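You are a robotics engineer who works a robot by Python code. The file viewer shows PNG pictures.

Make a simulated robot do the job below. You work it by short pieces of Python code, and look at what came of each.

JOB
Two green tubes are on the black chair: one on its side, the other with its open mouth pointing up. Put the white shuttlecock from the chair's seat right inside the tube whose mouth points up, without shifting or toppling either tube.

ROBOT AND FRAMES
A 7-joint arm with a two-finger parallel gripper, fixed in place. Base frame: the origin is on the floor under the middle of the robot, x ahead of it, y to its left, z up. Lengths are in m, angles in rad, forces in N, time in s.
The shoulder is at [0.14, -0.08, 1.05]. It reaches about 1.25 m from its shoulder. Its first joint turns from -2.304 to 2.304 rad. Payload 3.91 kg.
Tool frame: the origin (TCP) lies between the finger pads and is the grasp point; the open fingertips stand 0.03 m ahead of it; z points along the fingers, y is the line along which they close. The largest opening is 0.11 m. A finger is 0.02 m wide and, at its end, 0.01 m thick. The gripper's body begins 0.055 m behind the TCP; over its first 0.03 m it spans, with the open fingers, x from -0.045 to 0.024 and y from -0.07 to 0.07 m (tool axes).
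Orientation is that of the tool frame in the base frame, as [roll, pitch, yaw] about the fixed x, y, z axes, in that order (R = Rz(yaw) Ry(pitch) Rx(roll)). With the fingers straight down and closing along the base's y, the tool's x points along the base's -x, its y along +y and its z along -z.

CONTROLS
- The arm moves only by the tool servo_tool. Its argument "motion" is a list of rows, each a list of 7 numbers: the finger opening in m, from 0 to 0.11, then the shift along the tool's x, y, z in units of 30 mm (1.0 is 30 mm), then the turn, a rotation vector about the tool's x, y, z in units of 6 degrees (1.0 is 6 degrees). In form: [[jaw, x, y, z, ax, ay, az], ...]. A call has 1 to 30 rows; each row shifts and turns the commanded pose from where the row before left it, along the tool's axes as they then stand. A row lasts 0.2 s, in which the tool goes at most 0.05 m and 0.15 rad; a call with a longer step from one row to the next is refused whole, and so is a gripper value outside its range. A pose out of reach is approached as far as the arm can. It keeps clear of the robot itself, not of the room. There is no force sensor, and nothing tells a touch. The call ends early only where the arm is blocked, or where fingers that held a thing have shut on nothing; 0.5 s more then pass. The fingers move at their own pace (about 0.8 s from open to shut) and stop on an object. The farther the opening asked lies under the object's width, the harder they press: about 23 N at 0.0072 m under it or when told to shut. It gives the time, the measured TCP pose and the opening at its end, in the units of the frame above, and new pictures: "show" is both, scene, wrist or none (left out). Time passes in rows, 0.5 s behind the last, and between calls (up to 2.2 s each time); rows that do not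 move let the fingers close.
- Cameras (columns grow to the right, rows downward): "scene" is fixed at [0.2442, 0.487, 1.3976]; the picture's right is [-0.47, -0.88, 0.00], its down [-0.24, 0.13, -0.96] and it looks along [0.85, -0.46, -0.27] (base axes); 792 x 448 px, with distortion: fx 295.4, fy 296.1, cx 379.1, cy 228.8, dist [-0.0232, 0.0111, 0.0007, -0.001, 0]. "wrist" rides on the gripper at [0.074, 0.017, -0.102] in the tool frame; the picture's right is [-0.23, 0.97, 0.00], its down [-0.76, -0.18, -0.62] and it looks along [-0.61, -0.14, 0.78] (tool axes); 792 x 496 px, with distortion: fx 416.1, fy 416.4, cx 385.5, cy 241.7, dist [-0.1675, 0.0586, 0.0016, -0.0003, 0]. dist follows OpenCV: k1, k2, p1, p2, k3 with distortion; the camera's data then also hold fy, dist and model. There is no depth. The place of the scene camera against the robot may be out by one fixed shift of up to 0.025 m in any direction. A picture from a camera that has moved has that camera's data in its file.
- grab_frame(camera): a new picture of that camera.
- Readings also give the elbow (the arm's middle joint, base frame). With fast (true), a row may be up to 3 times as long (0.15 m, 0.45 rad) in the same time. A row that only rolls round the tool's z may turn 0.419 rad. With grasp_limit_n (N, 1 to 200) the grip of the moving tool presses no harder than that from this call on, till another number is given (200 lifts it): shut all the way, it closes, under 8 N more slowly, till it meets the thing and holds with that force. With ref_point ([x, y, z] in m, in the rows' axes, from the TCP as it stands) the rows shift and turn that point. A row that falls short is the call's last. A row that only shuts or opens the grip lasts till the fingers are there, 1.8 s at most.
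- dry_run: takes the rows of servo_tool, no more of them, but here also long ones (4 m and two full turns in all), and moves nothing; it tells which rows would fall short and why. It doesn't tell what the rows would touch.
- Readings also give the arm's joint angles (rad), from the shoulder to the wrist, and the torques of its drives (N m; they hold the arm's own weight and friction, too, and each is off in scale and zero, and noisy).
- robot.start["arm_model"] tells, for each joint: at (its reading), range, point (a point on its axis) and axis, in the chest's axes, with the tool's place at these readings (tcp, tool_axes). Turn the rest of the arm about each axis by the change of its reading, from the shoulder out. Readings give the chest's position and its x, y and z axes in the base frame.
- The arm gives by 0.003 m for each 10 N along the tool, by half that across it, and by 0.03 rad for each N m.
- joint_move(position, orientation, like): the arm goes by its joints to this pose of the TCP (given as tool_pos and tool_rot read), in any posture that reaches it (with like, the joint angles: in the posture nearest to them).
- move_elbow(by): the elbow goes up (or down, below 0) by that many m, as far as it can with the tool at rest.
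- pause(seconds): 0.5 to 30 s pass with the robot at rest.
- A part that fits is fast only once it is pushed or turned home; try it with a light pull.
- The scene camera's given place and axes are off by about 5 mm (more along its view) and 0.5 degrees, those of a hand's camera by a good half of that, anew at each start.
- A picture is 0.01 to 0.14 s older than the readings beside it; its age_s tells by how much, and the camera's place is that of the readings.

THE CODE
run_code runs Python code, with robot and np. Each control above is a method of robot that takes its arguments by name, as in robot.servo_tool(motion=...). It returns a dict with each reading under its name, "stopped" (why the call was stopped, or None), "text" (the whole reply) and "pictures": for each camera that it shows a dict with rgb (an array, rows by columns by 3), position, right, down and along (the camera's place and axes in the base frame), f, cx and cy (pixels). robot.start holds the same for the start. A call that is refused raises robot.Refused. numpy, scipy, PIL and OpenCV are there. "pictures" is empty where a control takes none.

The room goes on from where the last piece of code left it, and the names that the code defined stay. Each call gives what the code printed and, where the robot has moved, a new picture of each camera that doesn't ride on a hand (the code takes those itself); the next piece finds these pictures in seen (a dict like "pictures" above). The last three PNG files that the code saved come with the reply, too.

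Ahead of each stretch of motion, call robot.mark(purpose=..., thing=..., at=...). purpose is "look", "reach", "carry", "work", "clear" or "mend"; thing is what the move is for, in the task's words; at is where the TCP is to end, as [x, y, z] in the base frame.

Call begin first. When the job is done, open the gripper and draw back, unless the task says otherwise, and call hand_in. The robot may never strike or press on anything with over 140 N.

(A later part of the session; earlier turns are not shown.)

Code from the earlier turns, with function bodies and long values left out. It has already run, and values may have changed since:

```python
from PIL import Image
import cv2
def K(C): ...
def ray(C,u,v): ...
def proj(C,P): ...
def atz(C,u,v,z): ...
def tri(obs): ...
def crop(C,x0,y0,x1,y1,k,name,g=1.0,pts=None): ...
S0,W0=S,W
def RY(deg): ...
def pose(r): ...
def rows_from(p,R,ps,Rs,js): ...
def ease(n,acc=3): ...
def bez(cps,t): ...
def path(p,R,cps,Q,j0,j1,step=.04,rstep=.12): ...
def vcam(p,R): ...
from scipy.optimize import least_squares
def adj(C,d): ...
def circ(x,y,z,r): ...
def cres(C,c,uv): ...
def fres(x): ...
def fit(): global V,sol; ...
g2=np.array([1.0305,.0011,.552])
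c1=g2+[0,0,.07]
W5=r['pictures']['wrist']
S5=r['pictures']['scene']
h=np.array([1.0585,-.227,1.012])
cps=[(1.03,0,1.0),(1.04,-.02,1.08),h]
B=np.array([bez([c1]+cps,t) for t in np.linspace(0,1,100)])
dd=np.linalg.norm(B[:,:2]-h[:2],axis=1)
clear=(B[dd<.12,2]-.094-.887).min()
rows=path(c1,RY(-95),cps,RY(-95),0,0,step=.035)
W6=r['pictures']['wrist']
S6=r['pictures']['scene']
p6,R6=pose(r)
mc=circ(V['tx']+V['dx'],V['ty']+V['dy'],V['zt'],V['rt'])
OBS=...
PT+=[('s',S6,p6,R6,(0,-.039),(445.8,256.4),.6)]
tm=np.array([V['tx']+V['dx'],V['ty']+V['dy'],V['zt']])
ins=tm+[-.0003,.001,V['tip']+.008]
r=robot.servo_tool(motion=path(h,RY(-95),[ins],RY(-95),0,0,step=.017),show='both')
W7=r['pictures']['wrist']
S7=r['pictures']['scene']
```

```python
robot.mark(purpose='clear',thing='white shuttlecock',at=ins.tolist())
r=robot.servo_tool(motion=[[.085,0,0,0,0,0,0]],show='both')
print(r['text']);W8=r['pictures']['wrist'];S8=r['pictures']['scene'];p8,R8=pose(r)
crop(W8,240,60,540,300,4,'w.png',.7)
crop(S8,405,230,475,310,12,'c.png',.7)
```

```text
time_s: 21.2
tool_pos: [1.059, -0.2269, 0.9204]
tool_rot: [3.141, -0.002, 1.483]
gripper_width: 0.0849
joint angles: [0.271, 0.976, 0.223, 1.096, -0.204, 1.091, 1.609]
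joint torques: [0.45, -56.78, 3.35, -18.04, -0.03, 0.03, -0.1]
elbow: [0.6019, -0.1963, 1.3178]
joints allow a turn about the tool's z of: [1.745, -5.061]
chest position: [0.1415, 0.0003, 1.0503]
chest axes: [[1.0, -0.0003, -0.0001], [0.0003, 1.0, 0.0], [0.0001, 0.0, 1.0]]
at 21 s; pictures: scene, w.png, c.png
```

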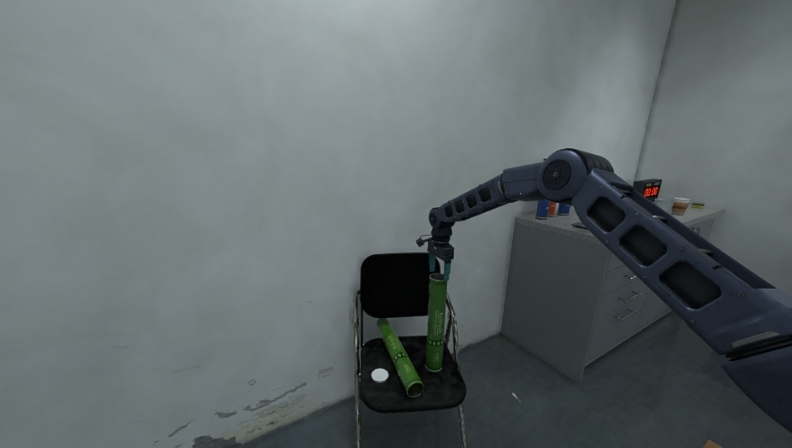

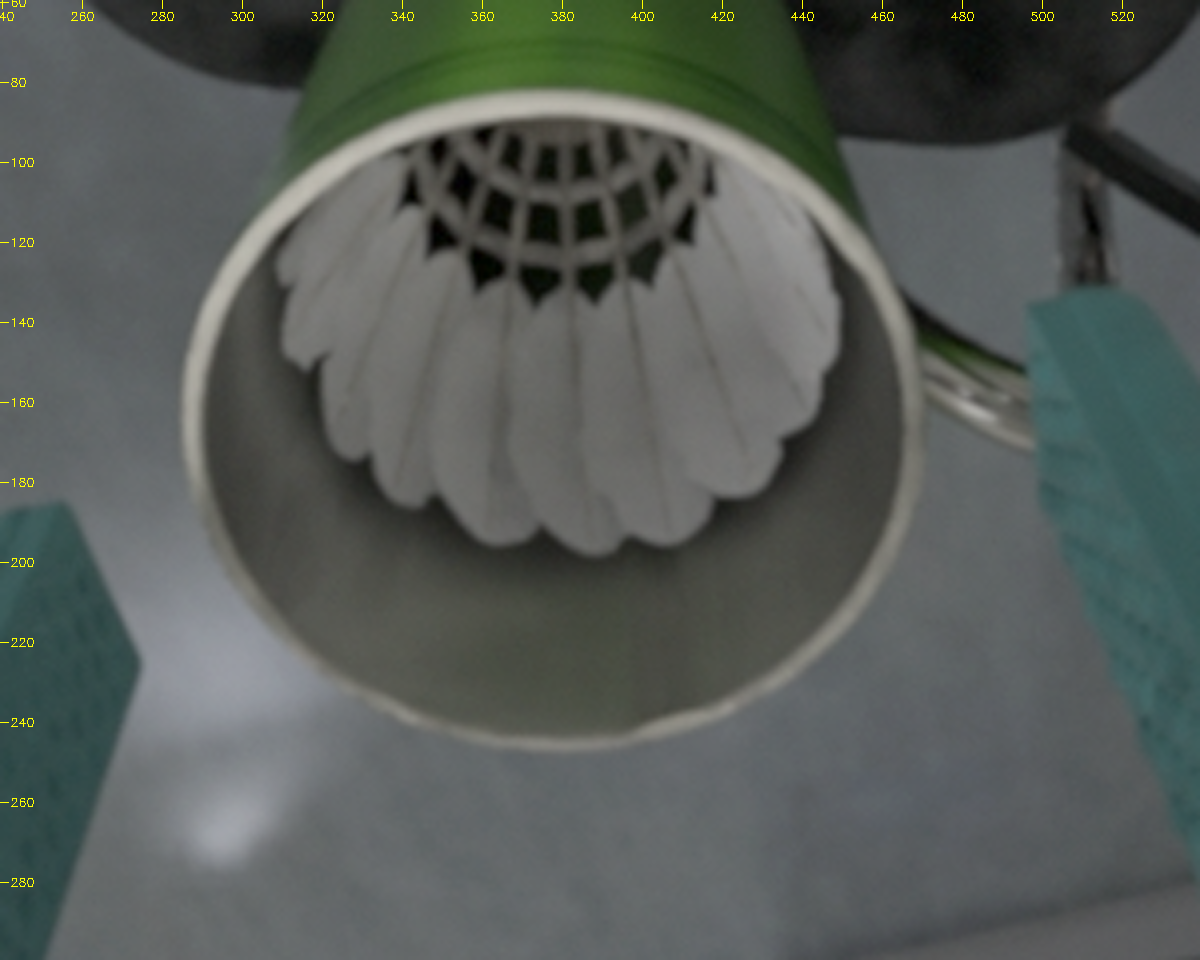

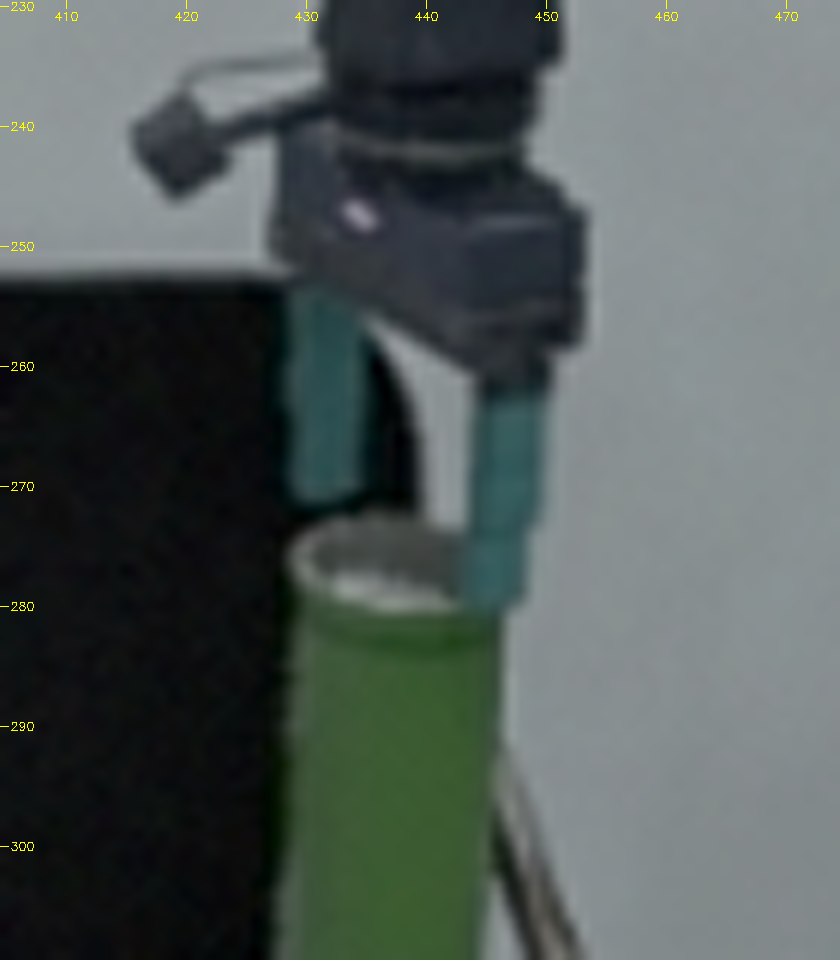

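```python
W9=robot.grab_frame(camera='wrist')['pictures']['wrist']
crop(W9,240,60,540,300,4,'w.png',.7)
C=adj(W8,sol.x[6:12])
uv=[(308,126),(310,145),(324,172),(343,186),(364,196),(388,198.5),(408,196),(428,182),(441,165),(449,144)]
print(least_squares(lambda x:cres(C,(*x,V['sr']),uv),[1.06,-.228,.86]).x)
uv=[(287,165),(300,124),(335,95),(380,85),(420,94),(455,123),(467.5,165),(455,208),(420,237),(380,245.5),(340,238),(305,212)]
print(least_squares(lambda x:cres(C,(*x,V['rt']),uv),[1.06,-.228,.88]).x)
```

```text
[ 1.0609 -0.2299  0.8518]
[ 1.0606 -0.2295  0.885 ]
at 22 s; pictures: w.png
```

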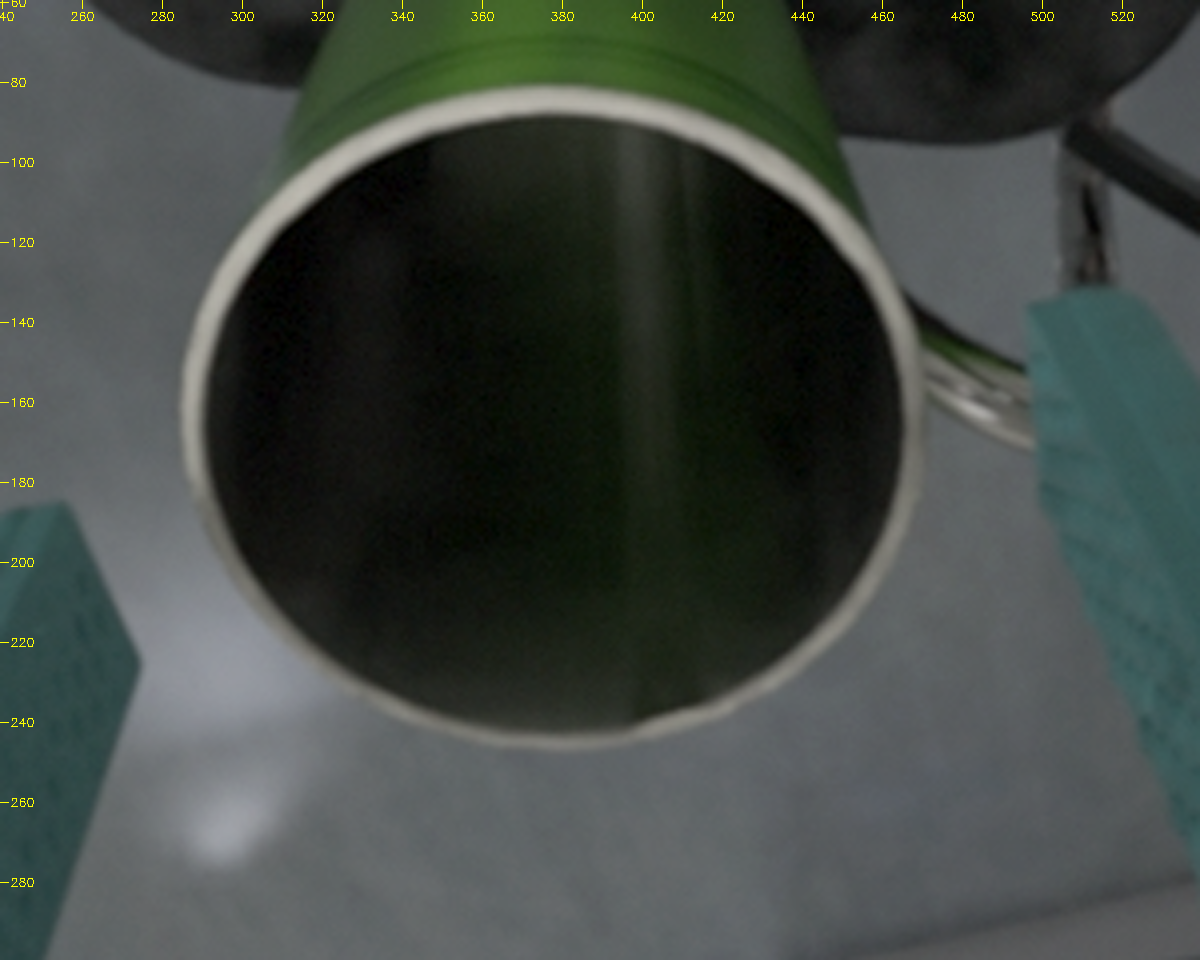

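```python
e=np.array([1.05,-.23,1.10])
robot.mark(purpose='clear',thing='upright green tube',at=e.tolist())
r=robot.servo_tool(motion=path(ins,RY(-95),[ins+[0,0,.09],e],RY(-95),.11,.11,step=.04),show='both')
print(r['text']);WA=r['pictures']['wrist'];SA=r['pictures']['scene']
crop(WA,290,0,490,130,5,'w.png',.6)
im=np.concatenate([S0['rgb'][250:430,345:475],SA['rgb'][250:430,345:475]],1)
Image.fromarray(cv2.resize(im,None,fx=5,fy=5,interpolation=cv2.INTER_CUBIC)).save('c.png')
d=np.abs(S0['rgb'].astype(int)-SA['rgb'].astype(int))[250:430,345:475]*3
Image.fromarray(cv2.resize(d.clip(0,255).astype(np.uint8),None,fx=5,fy=5)).save('d.png')
```

```text
time_s: 23.9
tool_pos: [1.0481, -0.2302, 1.1007]
tool_rot: [3.141, -0.002, 1.483]
gripper_width: 0.1101
joint angles: [0.276, 0.831, 0.234, 1.0, -0.175, 1.33, 1.583]
joint torques: [-1.24, -54.33, 2.87, -18.78, -0.07, 0.12, -0.11]
elbow: [0.5582, -0.1871, 1.3833]
joints allow a turn about the tool's z of: [1.571, -4.887]
chest position: [0.1415, 0.0003, 1.0503]
chest axes: [[1.0, -0.0003, -0.0001], [0.0003, 1.0, 0.0001], [0.0001, -0.0001, 1.0]]
at 24 s; pictures: scene, w.png, c.png, d.png
```

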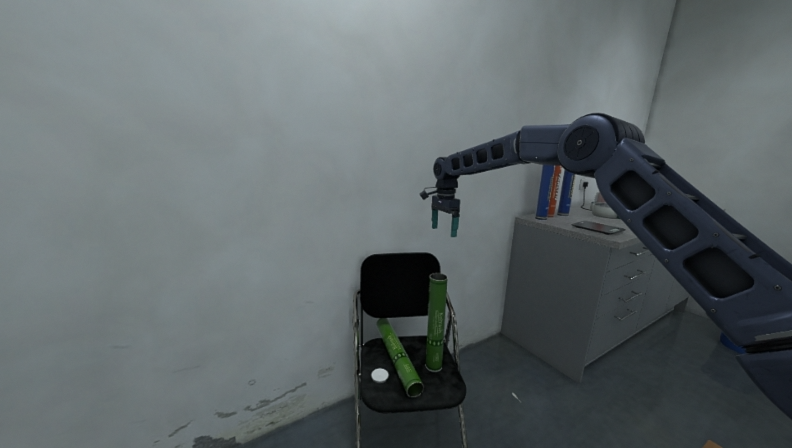

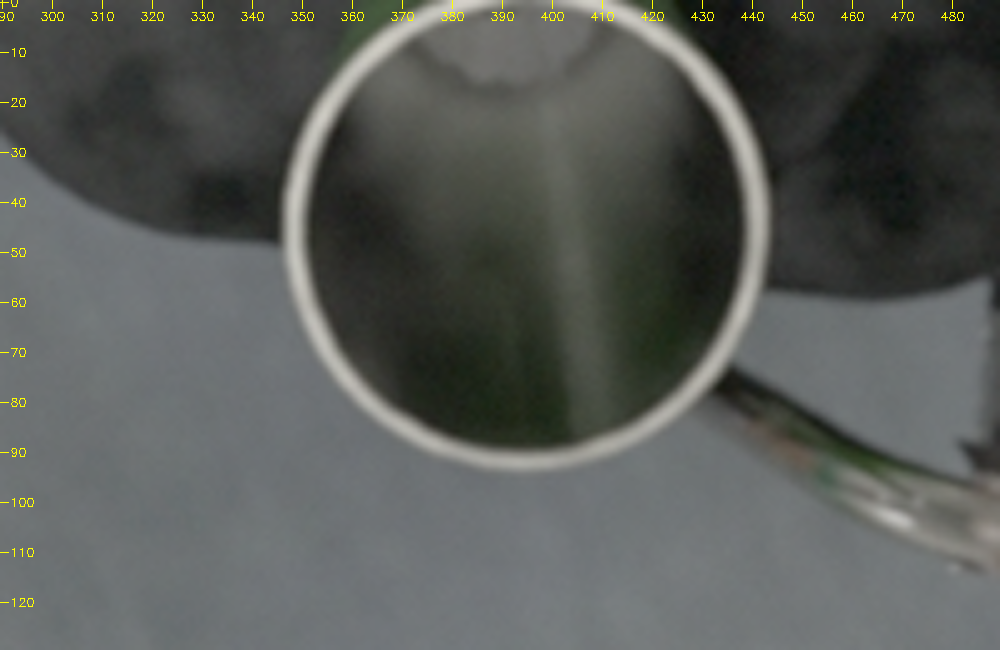

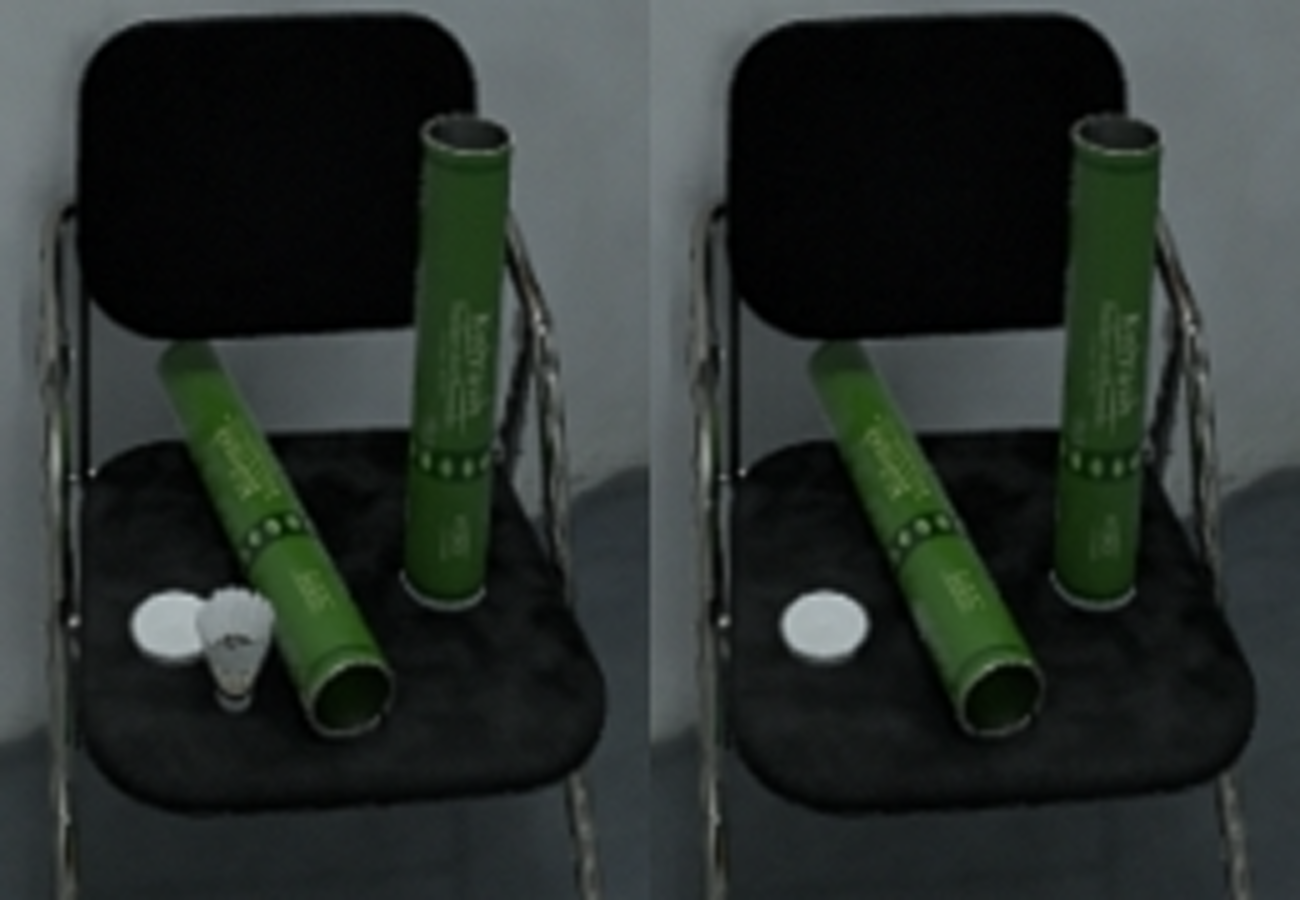

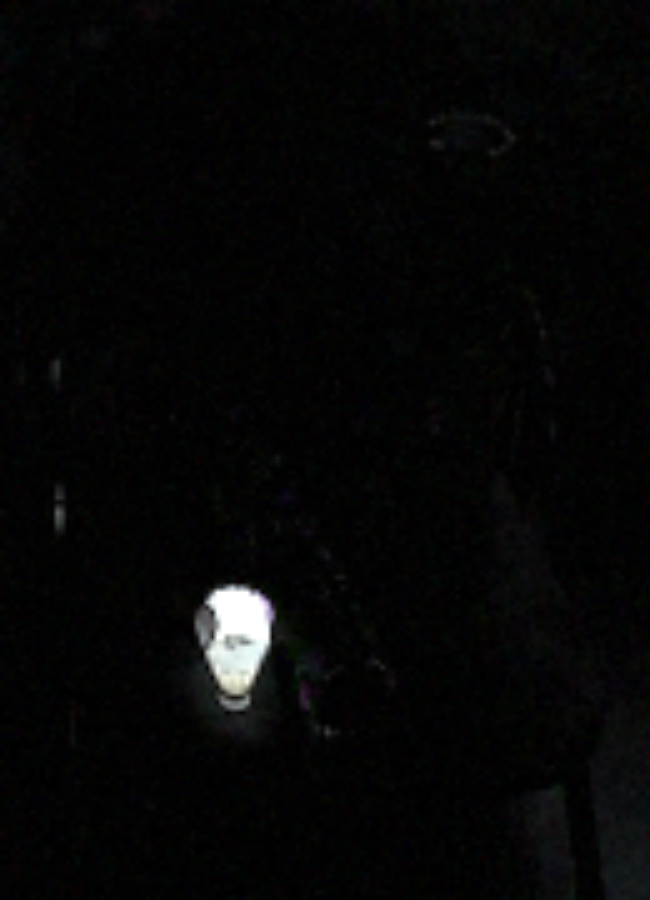

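Request:
hand_in()

```text
Handed in.
```

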